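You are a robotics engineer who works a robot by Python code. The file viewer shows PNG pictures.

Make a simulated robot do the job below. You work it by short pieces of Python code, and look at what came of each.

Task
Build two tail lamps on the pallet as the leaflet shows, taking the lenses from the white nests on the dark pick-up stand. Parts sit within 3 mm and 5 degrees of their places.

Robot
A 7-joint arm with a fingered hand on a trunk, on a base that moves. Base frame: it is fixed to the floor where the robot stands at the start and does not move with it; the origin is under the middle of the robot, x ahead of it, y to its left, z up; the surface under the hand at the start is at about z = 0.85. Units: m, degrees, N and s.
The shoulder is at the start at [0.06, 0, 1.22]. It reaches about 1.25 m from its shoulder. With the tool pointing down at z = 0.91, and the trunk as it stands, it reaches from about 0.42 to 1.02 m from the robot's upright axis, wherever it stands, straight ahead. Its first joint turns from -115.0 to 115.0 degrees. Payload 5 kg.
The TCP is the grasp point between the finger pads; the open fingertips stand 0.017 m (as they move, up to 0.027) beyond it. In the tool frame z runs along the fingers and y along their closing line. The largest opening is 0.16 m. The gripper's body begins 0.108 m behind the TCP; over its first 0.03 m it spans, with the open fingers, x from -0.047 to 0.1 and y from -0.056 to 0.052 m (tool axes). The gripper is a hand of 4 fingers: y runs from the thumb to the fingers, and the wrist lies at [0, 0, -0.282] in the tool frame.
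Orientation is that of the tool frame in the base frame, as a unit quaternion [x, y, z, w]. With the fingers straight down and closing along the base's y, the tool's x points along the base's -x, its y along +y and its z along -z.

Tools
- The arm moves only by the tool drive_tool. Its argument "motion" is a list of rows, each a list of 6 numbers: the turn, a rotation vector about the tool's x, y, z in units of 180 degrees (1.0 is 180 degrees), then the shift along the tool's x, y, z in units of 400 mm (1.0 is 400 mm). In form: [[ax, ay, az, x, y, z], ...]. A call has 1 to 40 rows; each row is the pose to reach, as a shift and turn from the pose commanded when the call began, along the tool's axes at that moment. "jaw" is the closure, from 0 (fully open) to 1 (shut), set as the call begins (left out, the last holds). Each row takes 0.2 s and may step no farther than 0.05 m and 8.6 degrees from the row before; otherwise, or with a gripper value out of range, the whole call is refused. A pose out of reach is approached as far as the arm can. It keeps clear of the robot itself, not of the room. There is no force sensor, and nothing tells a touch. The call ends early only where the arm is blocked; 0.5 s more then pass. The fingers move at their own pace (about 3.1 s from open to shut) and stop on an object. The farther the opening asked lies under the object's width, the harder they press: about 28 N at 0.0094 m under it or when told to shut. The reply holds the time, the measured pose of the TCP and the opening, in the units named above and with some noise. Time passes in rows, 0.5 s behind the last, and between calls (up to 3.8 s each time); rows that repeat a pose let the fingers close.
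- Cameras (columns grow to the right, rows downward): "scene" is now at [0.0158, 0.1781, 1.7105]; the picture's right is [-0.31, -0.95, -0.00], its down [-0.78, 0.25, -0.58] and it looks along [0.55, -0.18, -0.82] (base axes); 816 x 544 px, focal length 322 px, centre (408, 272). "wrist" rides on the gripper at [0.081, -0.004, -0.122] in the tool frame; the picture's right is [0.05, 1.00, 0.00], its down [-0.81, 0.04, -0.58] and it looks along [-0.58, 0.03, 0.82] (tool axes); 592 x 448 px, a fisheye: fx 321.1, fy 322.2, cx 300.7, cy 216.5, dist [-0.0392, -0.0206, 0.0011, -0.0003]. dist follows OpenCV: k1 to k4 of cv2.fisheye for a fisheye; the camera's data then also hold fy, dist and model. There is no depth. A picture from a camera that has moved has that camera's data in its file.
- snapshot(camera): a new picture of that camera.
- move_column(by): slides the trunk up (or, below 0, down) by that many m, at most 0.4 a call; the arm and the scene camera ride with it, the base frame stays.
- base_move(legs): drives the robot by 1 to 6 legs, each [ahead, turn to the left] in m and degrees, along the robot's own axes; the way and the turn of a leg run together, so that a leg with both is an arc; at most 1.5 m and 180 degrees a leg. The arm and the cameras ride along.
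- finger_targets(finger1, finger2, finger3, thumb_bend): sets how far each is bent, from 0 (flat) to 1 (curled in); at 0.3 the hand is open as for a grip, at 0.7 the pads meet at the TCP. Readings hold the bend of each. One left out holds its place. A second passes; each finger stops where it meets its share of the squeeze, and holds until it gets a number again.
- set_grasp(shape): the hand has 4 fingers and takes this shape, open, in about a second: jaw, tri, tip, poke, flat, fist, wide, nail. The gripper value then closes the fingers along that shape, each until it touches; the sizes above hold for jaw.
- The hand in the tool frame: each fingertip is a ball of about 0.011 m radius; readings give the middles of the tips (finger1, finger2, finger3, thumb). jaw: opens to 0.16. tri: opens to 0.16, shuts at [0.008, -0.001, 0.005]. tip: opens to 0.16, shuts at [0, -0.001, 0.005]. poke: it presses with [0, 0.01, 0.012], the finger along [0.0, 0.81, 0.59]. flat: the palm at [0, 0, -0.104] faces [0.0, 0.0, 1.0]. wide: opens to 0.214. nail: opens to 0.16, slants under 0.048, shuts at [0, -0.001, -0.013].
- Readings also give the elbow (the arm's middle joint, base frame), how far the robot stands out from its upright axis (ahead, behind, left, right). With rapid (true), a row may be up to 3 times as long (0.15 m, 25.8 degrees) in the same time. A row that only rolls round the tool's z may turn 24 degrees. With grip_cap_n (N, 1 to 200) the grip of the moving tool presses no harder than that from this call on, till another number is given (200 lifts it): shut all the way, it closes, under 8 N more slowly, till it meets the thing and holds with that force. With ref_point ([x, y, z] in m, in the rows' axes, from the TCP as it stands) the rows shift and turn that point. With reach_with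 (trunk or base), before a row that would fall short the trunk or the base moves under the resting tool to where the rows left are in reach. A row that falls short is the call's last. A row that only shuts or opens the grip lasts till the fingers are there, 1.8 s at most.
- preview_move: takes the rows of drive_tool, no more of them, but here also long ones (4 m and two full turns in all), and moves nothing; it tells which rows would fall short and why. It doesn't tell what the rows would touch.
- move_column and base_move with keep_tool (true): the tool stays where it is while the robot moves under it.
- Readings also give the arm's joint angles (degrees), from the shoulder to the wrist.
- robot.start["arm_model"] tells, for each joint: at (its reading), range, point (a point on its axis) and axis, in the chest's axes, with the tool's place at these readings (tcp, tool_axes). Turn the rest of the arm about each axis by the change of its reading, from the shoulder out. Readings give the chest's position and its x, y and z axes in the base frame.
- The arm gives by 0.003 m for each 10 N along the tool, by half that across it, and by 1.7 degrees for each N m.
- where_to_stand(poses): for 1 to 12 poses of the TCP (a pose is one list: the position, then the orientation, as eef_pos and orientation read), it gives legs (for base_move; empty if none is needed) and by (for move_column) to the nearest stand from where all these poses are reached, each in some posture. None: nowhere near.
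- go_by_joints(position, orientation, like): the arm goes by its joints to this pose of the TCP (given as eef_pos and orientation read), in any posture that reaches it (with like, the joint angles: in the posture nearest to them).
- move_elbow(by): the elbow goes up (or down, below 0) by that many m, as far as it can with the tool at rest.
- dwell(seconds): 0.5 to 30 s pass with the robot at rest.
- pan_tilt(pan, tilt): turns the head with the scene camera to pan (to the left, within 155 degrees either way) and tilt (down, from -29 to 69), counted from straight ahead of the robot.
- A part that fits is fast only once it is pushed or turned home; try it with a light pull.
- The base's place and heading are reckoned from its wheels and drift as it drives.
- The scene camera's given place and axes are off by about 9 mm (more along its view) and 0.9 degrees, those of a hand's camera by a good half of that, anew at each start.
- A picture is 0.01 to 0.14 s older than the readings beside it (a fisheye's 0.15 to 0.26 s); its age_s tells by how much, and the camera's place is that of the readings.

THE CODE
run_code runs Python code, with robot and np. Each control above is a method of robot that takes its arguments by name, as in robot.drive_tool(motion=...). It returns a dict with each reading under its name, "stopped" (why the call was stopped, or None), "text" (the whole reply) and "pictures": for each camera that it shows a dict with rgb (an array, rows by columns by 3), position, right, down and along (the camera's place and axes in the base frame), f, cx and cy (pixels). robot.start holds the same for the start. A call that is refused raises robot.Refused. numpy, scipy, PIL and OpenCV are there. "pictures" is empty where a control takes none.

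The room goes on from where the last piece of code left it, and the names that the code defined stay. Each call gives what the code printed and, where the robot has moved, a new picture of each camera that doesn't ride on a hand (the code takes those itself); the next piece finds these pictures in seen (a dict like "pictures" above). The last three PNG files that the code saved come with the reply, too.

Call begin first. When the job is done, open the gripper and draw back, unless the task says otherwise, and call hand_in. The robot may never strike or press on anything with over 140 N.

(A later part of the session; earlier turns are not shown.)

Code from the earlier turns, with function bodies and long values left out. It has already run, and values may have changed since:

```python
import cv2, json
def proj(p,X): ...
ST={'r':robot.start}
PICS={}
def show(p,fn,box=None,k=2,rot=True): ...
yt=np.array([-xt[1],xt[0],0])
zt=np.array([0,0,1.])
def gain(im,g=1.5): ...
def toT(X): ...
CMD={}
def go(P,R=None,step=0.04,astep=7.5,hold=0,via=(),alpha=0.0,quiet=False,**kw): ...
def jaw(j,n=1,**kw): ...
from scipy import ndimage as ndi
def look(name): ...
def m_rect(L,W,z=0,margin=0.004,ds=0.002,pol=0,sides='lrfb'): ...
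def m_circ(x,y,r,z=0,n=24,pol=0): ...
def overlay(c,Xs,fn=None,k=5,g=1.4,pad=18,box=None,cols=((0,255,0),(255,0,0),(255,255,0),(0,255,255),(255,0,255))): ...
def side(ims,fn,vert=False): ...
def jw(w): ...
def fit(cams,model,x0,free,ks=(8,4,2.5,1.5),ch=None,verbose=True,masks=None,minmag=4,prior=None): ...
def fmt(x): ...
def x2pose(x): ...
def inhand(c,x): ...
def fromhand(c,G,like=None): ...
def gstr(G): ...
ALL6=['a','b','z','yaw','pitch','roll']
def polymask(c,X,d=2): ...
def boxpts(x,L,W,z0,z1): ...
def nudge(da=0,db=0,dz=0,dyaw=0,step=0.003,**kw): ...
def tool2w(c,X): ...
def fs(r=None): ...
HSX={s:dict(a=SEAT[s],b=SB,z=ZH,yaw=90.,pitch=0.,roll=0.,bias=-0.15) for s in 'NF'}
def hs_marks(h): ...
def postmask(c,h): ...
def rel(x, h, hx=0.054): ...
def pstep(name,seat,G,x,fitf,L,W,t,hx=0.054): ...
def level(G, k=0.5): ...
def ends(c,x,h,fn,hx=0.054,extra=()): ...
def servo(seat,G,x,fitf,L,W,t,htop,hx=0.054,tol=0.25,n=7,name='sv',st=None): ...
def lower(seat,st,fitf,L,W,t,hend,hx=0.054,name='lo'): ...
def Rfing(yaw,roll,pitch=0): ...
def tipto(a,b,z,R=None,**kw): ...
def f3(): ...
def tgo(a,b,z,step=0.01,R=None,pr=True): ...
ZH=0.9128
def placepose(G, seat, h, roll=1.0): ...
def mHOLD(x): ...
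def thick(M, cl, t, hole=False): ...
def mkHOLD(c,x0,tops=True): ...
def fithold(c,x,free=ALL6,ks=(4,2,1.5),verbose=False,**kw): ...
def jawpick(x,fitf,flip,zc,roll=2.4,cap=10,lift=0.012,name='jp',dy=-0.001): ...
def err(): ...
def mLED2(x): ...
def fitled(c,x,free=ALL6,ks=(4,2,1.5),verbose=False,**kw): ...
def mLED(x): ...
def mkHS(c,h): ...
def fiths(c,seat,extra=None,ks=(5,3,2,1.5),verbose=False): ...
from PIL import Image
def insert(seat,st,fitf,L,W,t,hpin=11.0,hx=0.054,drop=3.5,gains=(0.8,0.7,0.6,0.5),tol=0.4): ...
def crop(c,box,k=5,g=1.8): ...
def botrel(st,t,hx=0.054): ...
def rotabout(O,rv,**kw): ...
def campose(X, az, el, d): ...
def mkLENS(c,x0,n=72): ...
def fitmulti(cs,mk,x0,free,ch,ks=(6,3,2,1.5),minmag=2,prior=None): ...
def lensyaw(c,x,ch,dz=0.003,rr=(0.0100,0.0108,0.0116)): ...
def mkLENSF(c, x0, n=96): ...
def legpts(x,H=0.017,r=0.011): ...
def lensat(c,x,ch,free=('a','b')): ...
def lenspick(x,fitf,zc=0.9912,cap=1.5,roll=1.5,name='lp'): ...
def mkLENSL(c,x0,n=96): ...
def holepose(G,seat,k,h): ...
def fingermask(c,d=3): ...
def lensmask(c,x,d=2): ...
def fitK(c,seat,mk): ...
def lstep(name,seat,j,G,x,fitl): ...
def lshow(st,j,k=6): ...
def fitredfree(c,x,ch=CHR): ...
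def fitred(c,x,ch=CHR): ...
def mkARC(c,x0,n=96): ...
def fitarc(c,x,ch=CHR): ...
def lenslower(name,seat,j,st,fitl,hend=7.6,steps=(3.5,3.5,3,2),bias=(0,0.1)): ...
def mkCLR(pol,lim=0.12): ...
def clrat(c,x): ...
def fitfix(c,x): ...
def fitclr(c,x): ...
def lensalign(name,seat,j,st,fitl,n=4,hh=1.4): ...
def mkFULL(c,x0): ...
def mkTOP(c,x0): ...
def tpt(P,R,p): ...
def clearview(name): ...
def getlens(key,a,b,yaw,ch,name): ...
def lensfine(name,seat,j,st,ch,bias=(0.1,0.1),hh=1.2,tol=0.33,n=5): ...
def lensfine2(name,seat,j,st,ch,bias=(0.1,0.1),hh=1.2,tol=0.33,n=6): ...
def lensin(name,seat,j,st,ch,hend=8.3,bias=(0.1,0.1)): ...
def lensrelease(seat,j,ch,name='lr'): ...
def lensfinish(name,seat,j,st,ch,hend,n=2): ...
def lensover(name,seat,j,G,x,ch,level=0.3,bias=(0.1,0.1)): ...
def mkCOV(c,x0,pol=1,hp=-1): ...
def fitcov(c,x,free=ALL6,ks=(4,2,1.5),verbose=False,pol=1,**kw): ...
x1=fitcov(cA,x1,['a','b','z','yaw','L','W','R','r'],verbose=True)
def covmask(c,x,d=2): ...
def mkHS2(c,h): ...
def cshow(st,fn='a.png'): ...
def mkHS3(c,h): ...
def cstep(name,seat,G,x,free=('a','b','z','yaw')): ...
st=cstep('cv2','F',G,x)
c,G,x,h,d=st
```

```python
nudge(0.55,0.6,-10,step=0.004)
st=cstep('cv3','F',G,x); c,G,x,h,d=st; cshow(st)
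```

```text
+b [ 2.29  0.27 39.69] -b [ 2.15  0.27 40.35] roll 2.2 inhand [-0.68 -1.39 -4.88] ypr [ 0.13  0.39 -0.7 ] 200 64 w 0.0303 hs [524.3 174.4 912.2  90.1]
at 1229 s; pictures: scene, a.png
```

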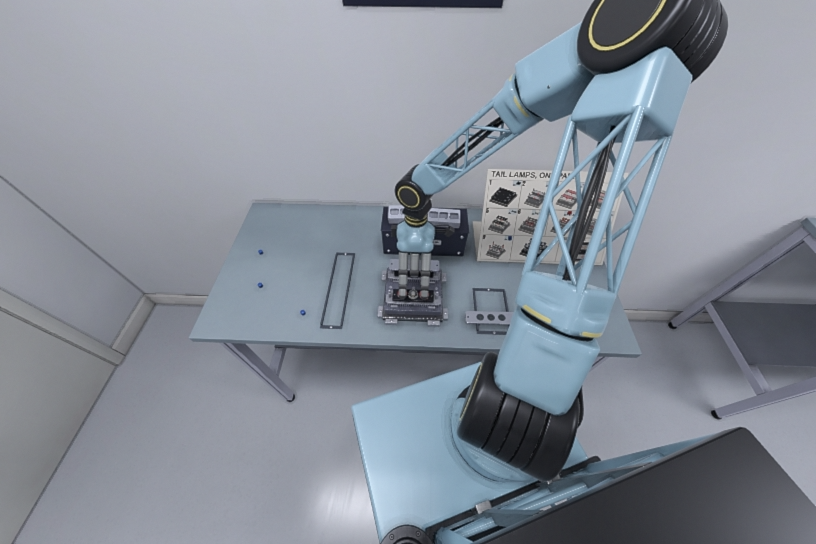

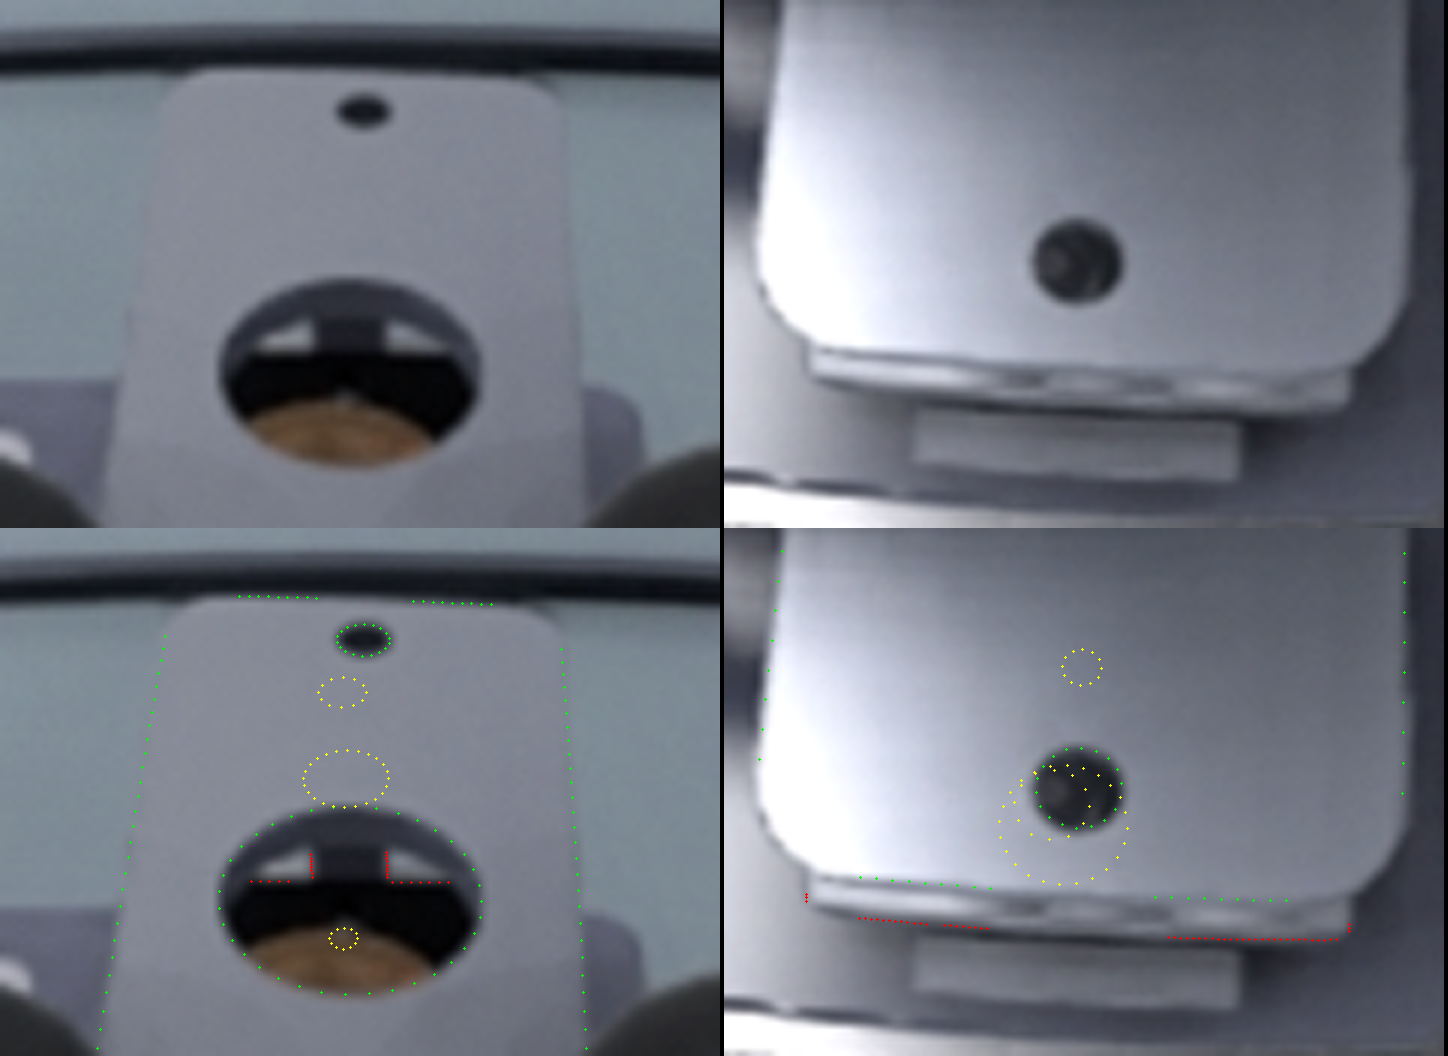

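```python
fs(); print(err())
st=cstep('cv4','F',G,x); c,G,x,h,d=st; fs()
Image.fromarray(cv2.resize(np.ascontiguousarray(gain(c['rgb'],1.3)[::-1,::-1]),None,fx=2.2,fy=2.2,interpolation=cv2.INTER_CUBIC)).save('a.png')
print(toT(CMD['P']),toT(np.array(ST['r']['eef_pos'])), ST['r'].get('joints') or [ (k) for k in ST['r'].keys()])
```

```text
t 1229.0 w 0.0303 [0.14, 0.68, 0.11, 0.52] yz [(110.2, -3.6), (25.6, -10.1), (113.0, -4.8), (-29.3, -12.8)]
[ 1.4 -0.8 -0.3]
+b [ 2.27  0.32 39.66] -b [ 2.15  0.32 40.35] roll 2.2 inhand [-0.69 -1.39 -4.9 ] ypr [ 0.14  0.41 -0.66] 197 63 w 0.0303 hs [524.3 174.4 912.2  90.1]
t 1229.5 w 0.0303 [0.14, 0.68, 0.11, 0.52] yz [(110.2, -3.6), (25.6, -10.1), (113.0, -4.8), (-29.3, -12.8)]
[0.5241383  0.17464666 0.94712985] [0.52558041 0.17380323 0.9468    ] ['stopped', 'text', 'time_s', 'eef_pos', 'orientation', 'width', 'shape', 'bend', 'fingertips', 'joint angles', 'elbow', 'trunk travel left (down, up)', 'robot x, y, heading', 'stands out', 'chest position', 'chest axes', 'head pan, tilt', 'pictures']
at 1230 s; pictures: scene, a.png
```

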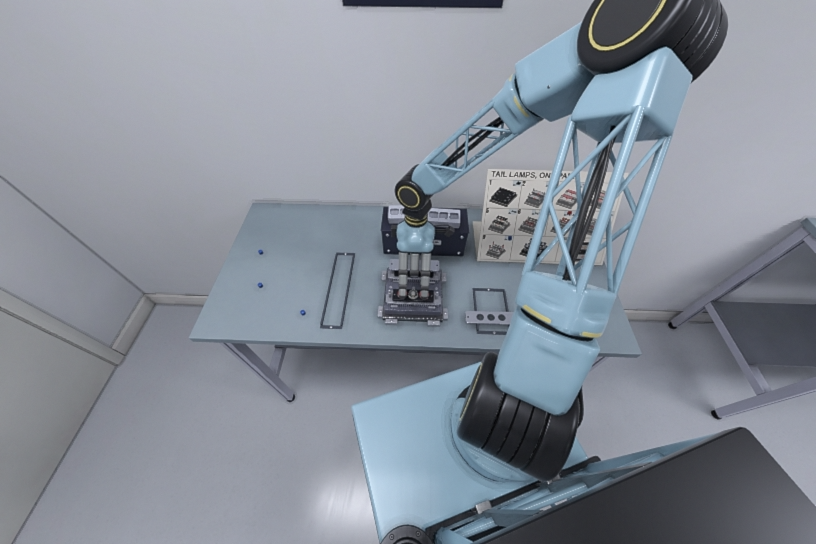

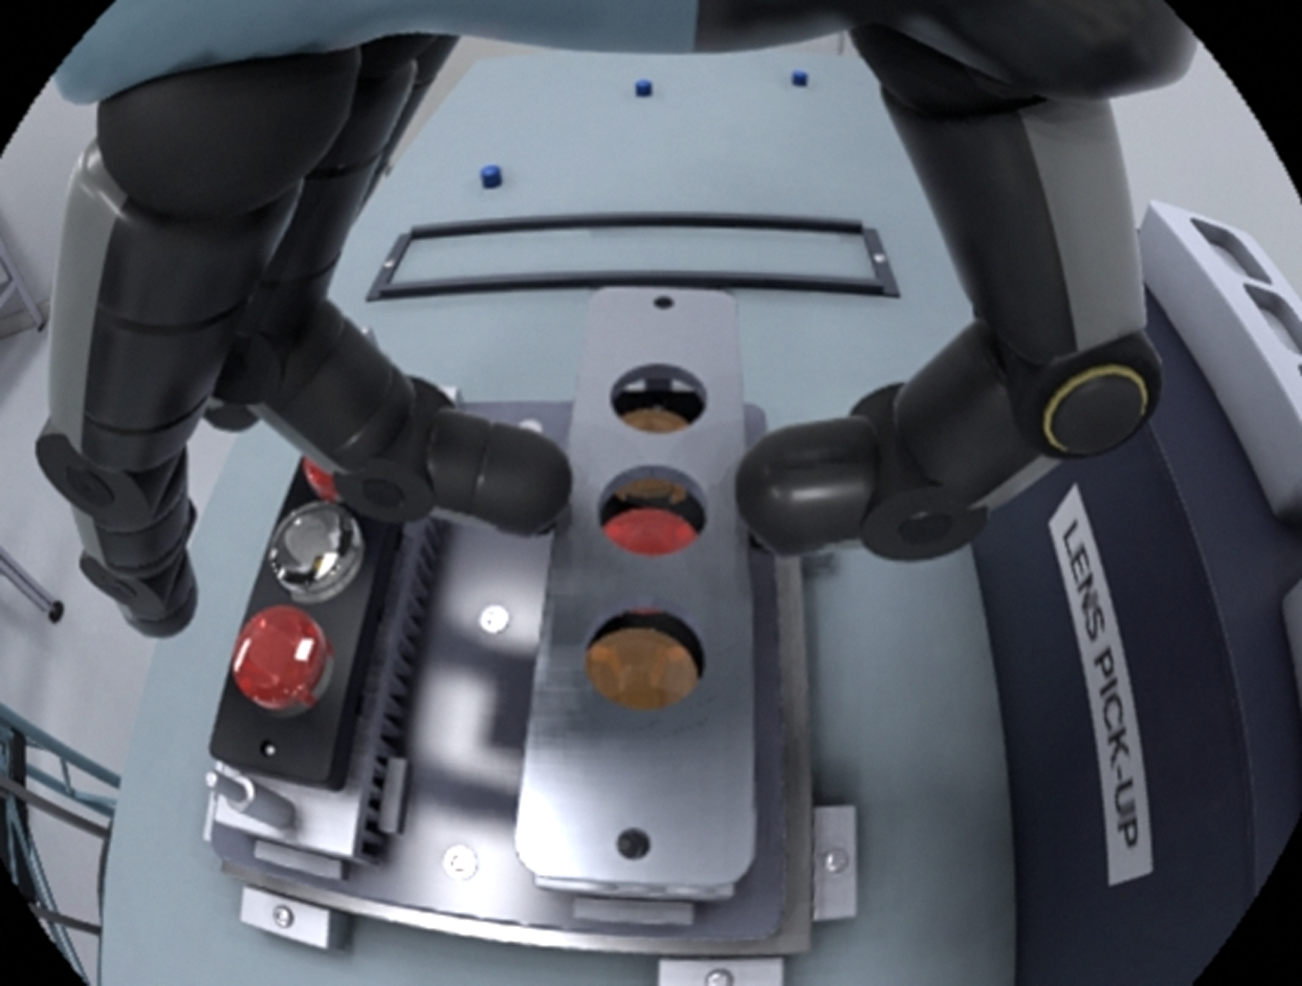

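```python
def cservo(seat,ztop,n=5,tol=0.35,gainv=0.8):
    global st,c,G,x,h,d
    for i in range(n):
        db=botrel(st,0.003,0.068); m=db.mean(0); dyaw=np.degrees((db[0,0]-db[1,0])/136.)
        dz=ztop-st[4][:,2].min()
        if np.abs(db[:,:2]).max()<tol and abs(dz)<0.8: break
        nudge(-m[0]*gainv,-m[1]*gainv,dz if abs(dz)>0.4 else 0,dyaw*0.8 if abs(dyaw)>0.12 else 0)
        st=cstep('cvs',seat,G,x); c,G,x,h,d=st
    print('bottom',botrel(st,0.003,0.068).round(2).tolist(),err())
cservo('F',38.8); cshow(st)
```

```text
+b [ 0.29  0.06 39.59] -b [ 0.16  0.06 40.11] roll 2.0 inhand [-0.7  -1.37 -4.84] ypr [ 0.1   0.35 -0.92] 201 55 w 0.0303 hs [524.8 174.8 911.8  90. ]
bottom [[0.19, 0.04, 36.59], [0.06, 0.04, 37.12]] [ 0.7 -0.9 -0.3]
at 1231 s; pictures: scene, a.png
```

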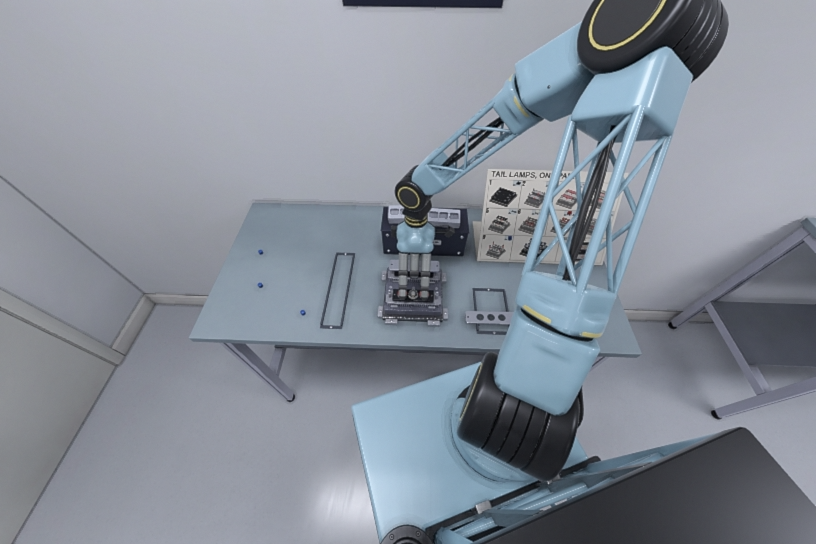

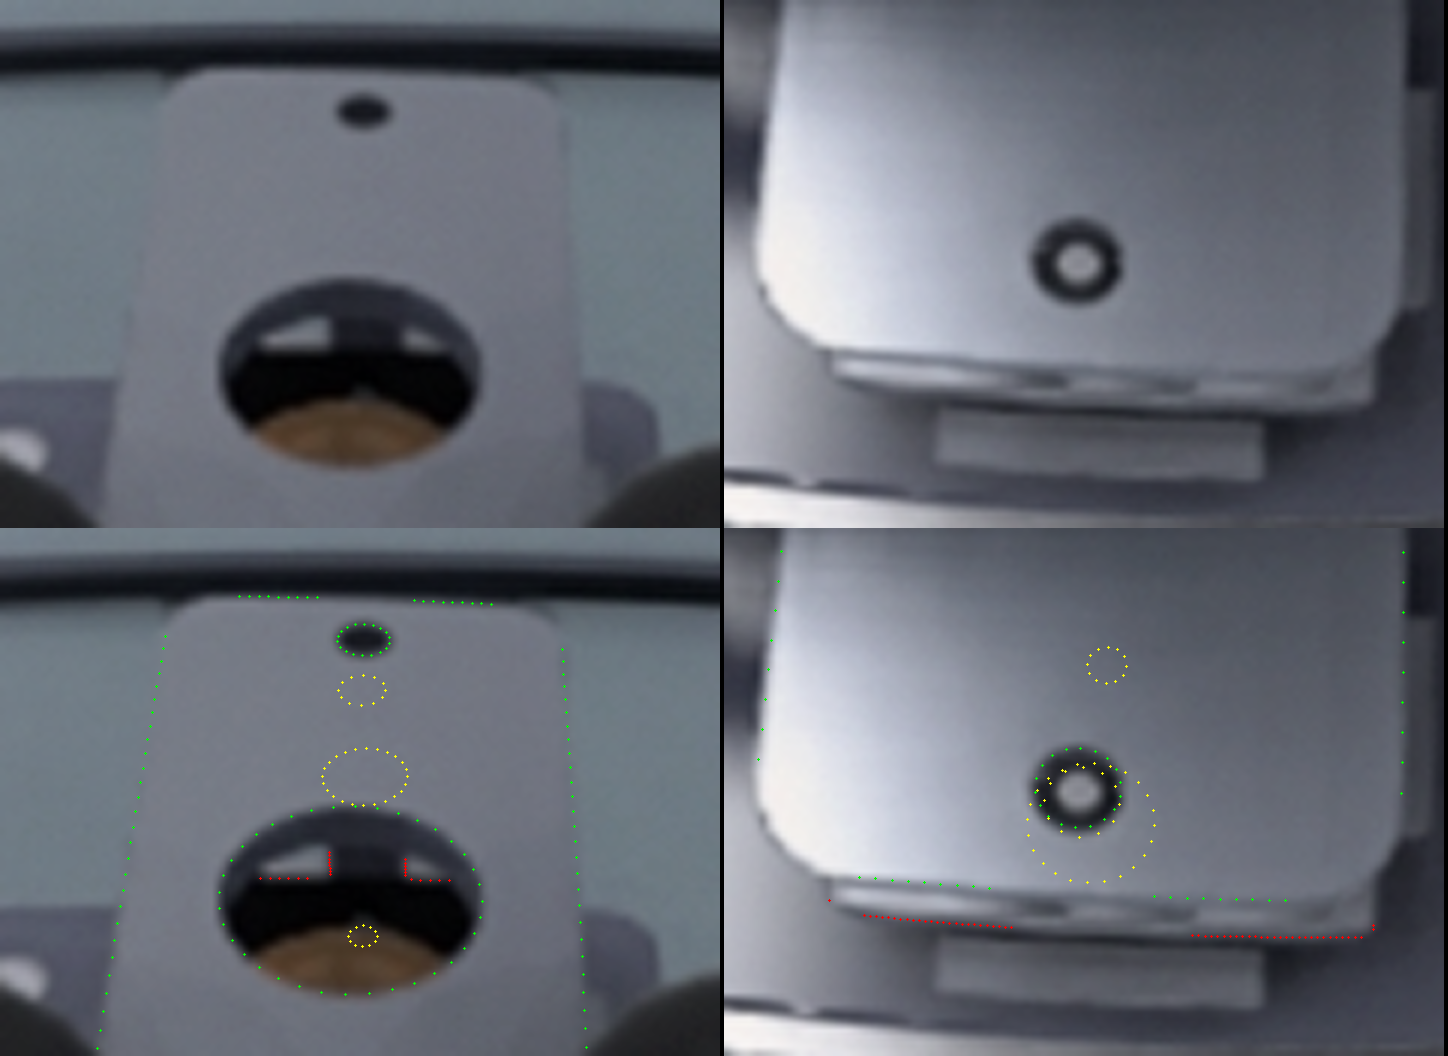

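```python
def cins(seat,zend,dz=2.0,n=10):
    global st,c,G,x,h,d
    G0=G
    for i in range(n):
        ztop=(x['z']-ZH)*1000
        if ztop<zend+0.6: break
        nudge(0,0,-min(dz,ztop-zend),step=0.001)
        st=cstep('cvi',seat,G,x); c,G,x,h,d=st
        dp=np.linalg.norm(G[0]-G0[0])*1000; dr=np.degrees((G[1]*G0[1].inv()).magnitude())
        print('   z %.1f'%((x['z']-ZH)*1000),'moved %.2f %.2f'%(dp,dr),err())
        if dp>1.2 or dr>1.2: break
cins('F',33); cshow(st)
```

```text
+b [ 0.06  0.19 37.76] -b [ 0.08  0.19 37.95] roll 1.5 inhand [-0.68 -1.31 -4.89] ypr [ 0.13  0.23 -1.46] 203 45 w 0.0303 hs [524.2 174.4 911.9  89.9]
   z 37.0 moved 0.08 0.55 [ 1.1 -1.   1.3]
+b [-3.8  0.2 35. ] -b [ 0.11  0.15 35.65] roll 2.4 inhand [-0.7  -1.32 -4.89] ypr [ 0.1   0.43 -0.59] 205 57 w 0.0304 hs [526.2 174.7 912.   88.5]
   z 34.5 moved 0.07 0.34 [ 0.8 -0.7 -0.3]
+b [11.63  0.45 34.85] -b [11.35  0.45 35.35] roll 0.1 inhand [-0.66 -0.24 -5.31] ypr [ 0.08  0.45 -2.75] 213 39 w 0.031 hs [513.2 172.6 911.6  90.1]
   z 33.9 moved 1.22 1.83 [ 1.9 -0.7 -0.4]
at 1234 s; pictures: scene, a.png
```

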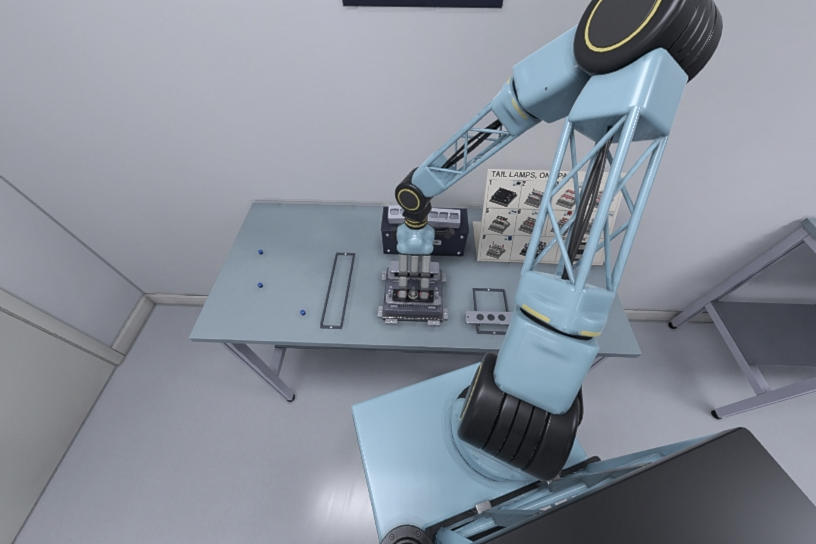

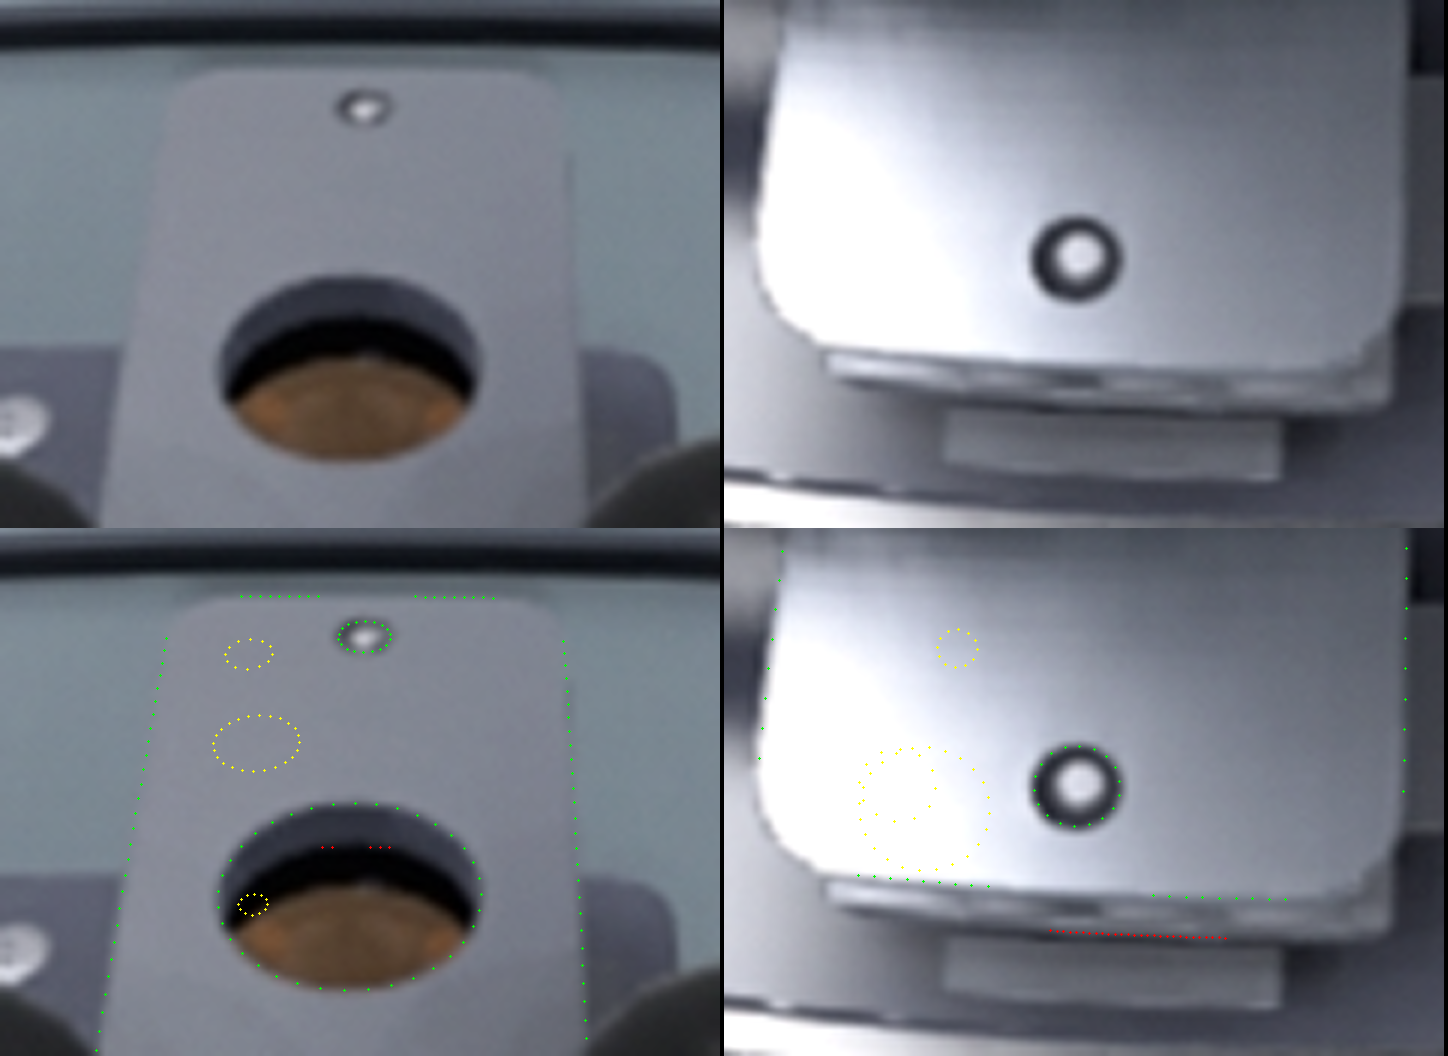

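```python
def cin2(zend,dz=2.0,n=10,da=0):
    global c,G,x
    G0=G
    for i in range(n):
        ztop=(x['z']-ZH)*1000
        if ztop<zend+0.6: break
        nudge(da if i==0 else 0,0,-min(dz,ztop-zend),step=0.001)
        c=look('cvi'); x=fitcov(c,fromhand(c,G,x),ALL6,ks=(5,3,2,1.5)); G=inhand(c,x)
        dp=np.abs(G[0]-G0[0])[2]*1000; 
        print('z %.1f'%((x['z']-ZH)*1000),gstr(G),'pr %.1f %.1f'%(x['pitch'],x['roll']),x['_n'],err(),ST['r']['width'])
        if dp>1.2 or abs(x['pitch'])>1.5: break
cin2(27,da=-0.5); fs()
def full(c,fn='a.png',g=1.3): Image.fromarray(cv2.resize(np.ascontiguousarray(gain(c['rgb'],g)[::-1,::-1]),None,fx=2.2,fy=2.2,interpolation=cv2.INTER_CUBIC)).save(fn)
full(c)
```

```text
z 31.7 inhand [-0.65 -0.36 -5.37] ypr [ 0.12  0.63 -2.53] pr 0.4 0.4 213 [ 0.6 -0.3  0.5] 0.031
z 28.9 inhand [-0.65 -0.38 -5.36] ypr [ 0.15  0.59 -2.39] pr 0.4 0.6 214 [ 1.2 -0.2 -0.1] 0.031
z 28.0 inhand [-0.66 -0.41 -5.39] ypr [ 0.13  0.69 -2.7 ] pr 0.6 0.2 205 [0.9 0.3 0.2] 0.031
z 27.3 inhand [-0.63 -0.4  -5.43] ypr [ 0.17  0.85 -2.61] pr 0.7 0.2 209 [ 0.4 -0.9  0.8] 0.031
t 1238.9 w 0.031 [0.14, 0.67, 0.11, 0.52] yz [(110.2, -3.6), (25.2, -10.9), (113.0, -4.8), (-29.2, -14.2)]
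at 1239 s; pictures: scene, a.png
```

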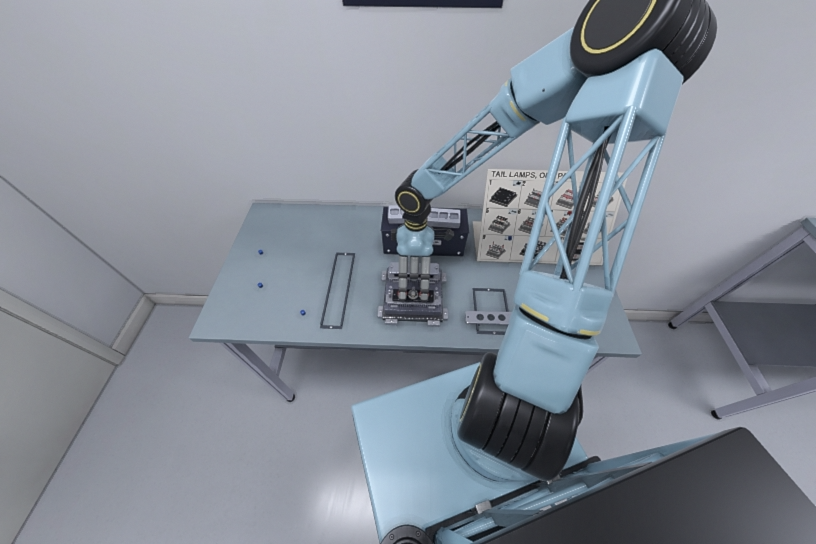

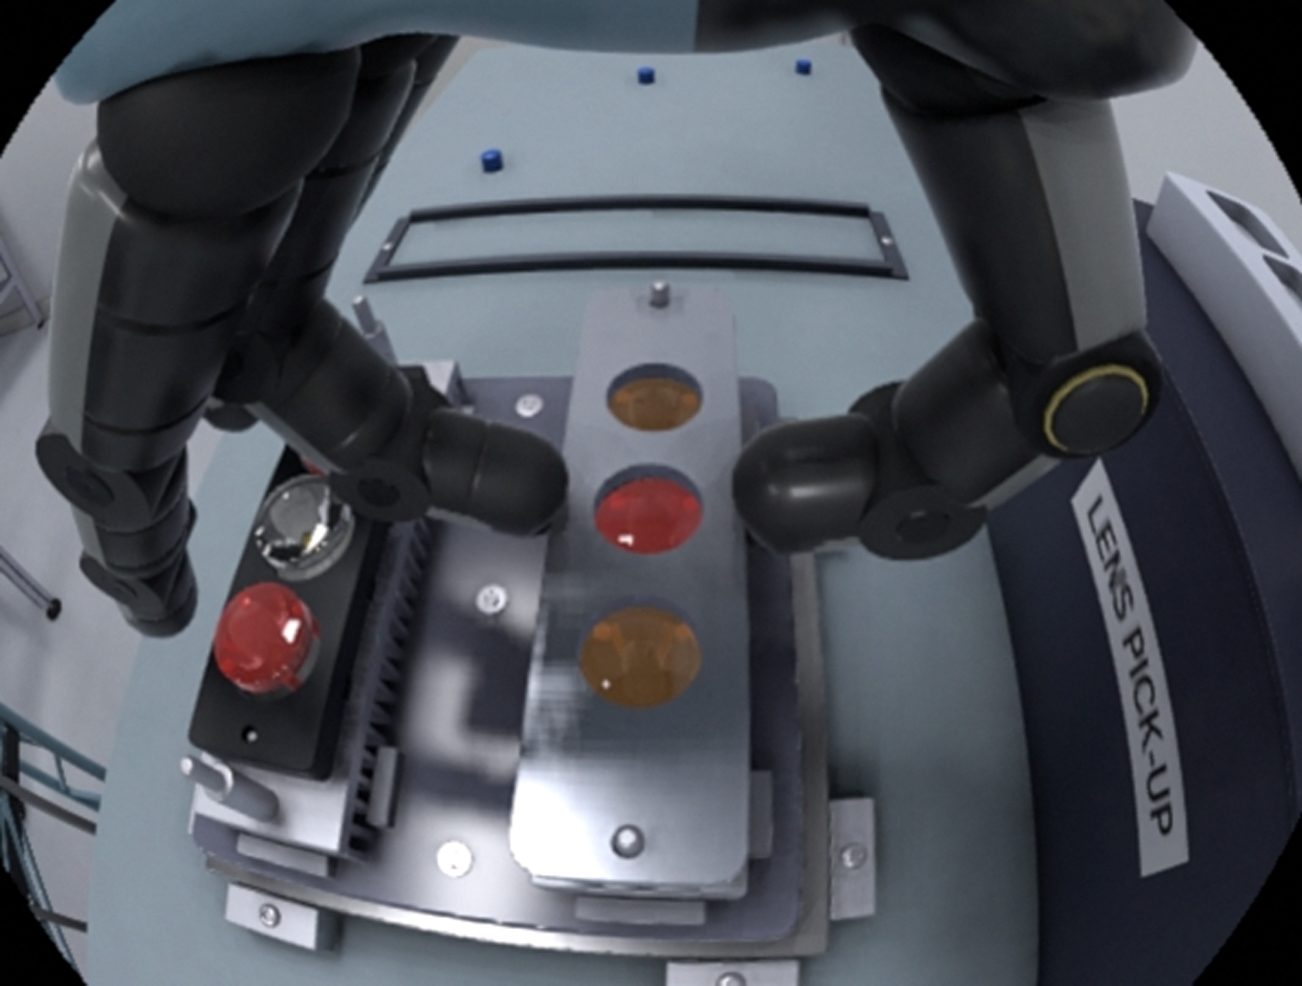

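```python
jaw(jw(0.043),3); fs()
c=look('cvr'); x=fitcov(c,x,ALL6,ks=(6,4,2,1.5),verbose=True); print('top %.1f'%((x['z']-ZH)*1000))
go(CMD['P']+0.035*zt,step=0.006)
c=look('cvr2'); x=fitcov(c,x,ALL6,ks=(6,4,2,1.5),verbose=True); print('top %.1f'%((x['z']-ZH)*1000))
xcF=x; full(c)
```

```text
t 1240.7 w 0.0413 [0.01, 0.63, 0.02, 0.5] yz [(125.5, -15.4), (31.8, -10.9), (123.2, -13.7), (-33.7, -13.7)]
pitch=0.18 roll=0.21 bias=0.00 L=149.70 W=39.60 R=11.35 r=2.60 t=4.00 a=523.75 b=174.65 z=939.02 yaw=90.08 | inl 230/318 rms 0.25
top 26.2
pitch=0.46 roll=-0.29 bias=0.00 L=149.70 W=39.60 R=11.35 r=2.60 t=4.00 a=524.15 b=174.76 z=938.61 yaw=90.09 | inl 255/318 rms 0.24
top 25.8
at 1243 s; pictures: scene, a.png
```

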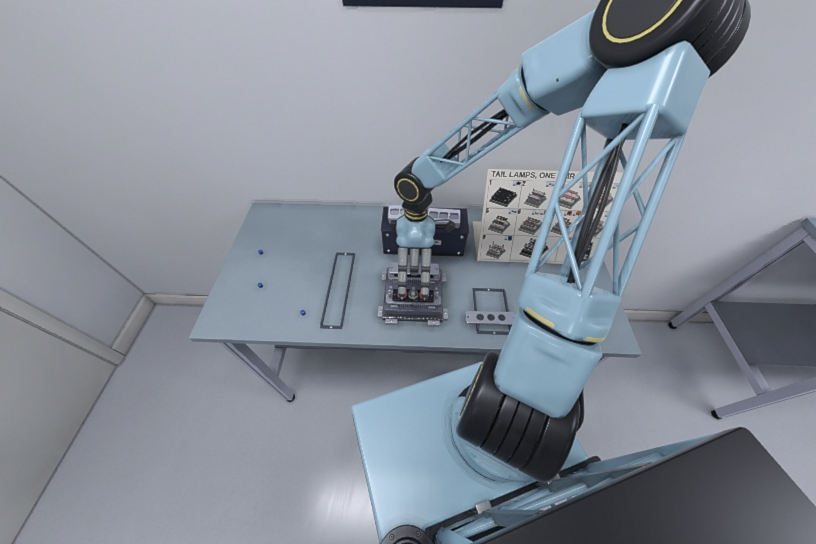

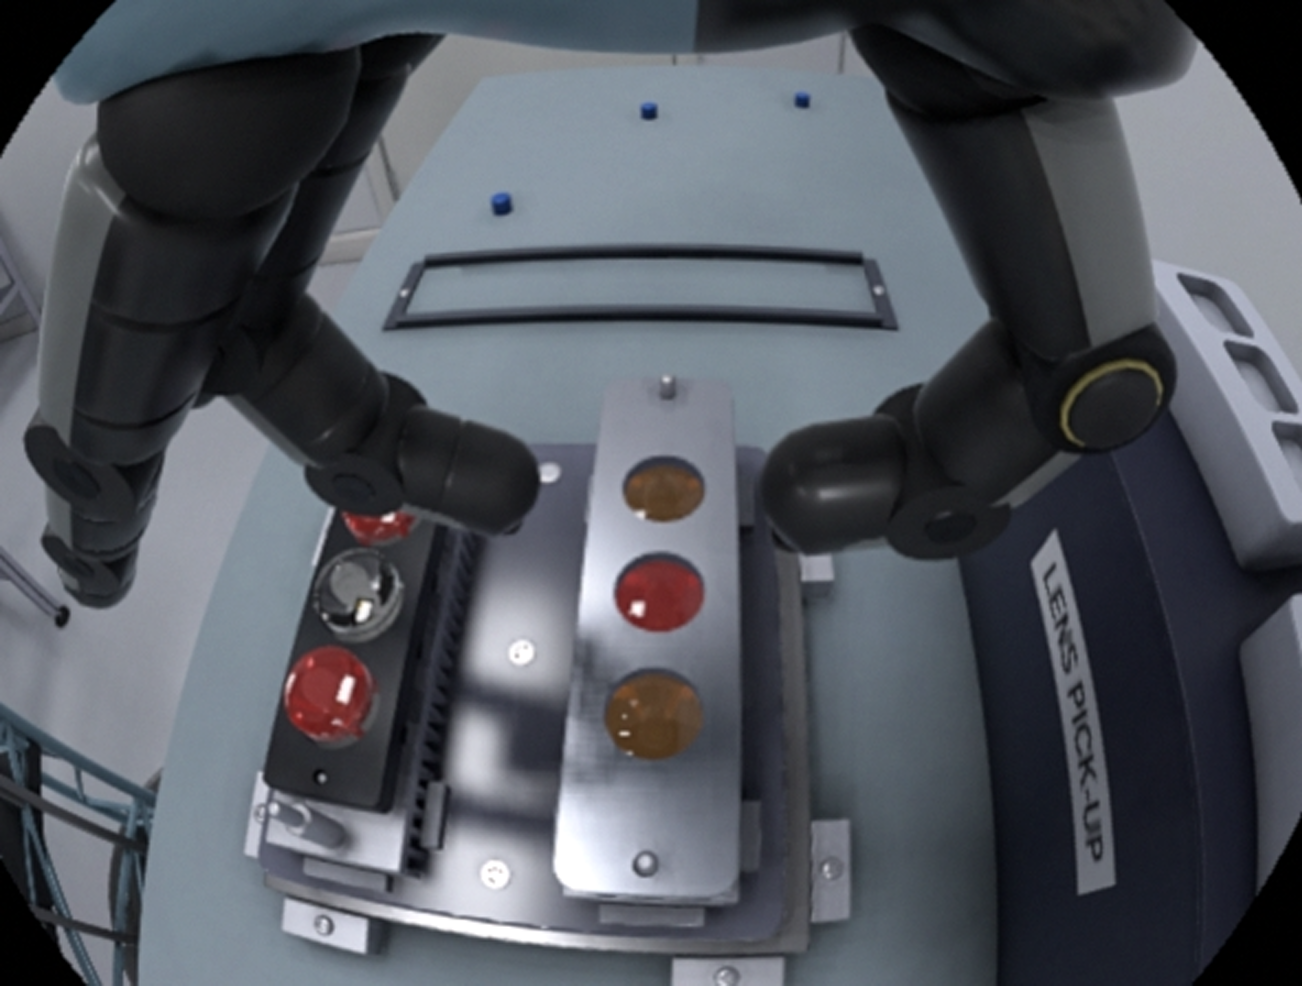

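```python
print(list(PICS.keys())[:60])
import os; print([f for f in os.listdir('.') if f.endswith('.png')])
print(fmt(x1))
```

```text
['leaf0', 'leafT0', 'leafT1', 'leafT2', 's0', 's1', 's2', 's3', 's4', 's5', 's6', 's7', 's8', 'h_nail_0.5_s', 'h_nail_0.5', 'h_nail_0.75_s', 'h_nail_0.75', 'h_nail_1_s', 'h_nail_1', 'h_tip_0.5_s', 'h_tip_0.5', 'h_tip_0.75_s', 'h_tip_0.75', 'h_tip_1_s', 'h_tip_1', 'c0', 'c1', 'c2', 'c3', 'c4', 'c5', 'c6', 'c7', 'c8', 'c9', 'c10', 'c11', 'c12', 'c13', 'c14', 'c15', 'c16', 'h2side', 'h1a', 'k1side', 't0', 't1', 'h1p', 'h1g0', 'h1g1', 'h1g2', 'h1h0', 'h1h1', 'h1h2', 'h1h3', 'h1h4', 'h1h5', 'h1h6', 'h1h7', 'h1h8']
['l1.png', 'l2.png', 'a.png', 'c.png', 'w.png', 'l0.png', 'b.png']
pitch=0.00 roll=0.00 bias=0.00 L=149.57 W=39.47 R=11.32 r=2.61 t=3.00 a=403.83 b=-58.64 z=864.71 yaw=91.05 | inl 308/318 rms 0.22
at 1243 s; pictures: none, as the robot has not moved
```

View l2.png

```text
The path l2.png is not an absolute path, it should start with `/`. Maybe you meant /l2.png?
```

```python
print(os.getcwd())
for k in ['leafT0','leafT1','leafT2']:
    print(k,PICS[k]['rgb'].shape)
for i in range(3):
    im=Image.open(f'l{i}.png'); print(im.size); im.save(f'q{i}.png')
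```

```text
/workdir/runs/start0
leafT0 (448, 592, 3)
leafT1 (448, 592, 3)
leafT2 (448, 592, 3)
(1300, 1500)
(1300, 1500)
(1300, 1500)
at 1243 s; pictures: q0.png, q1.png, q2.png
```

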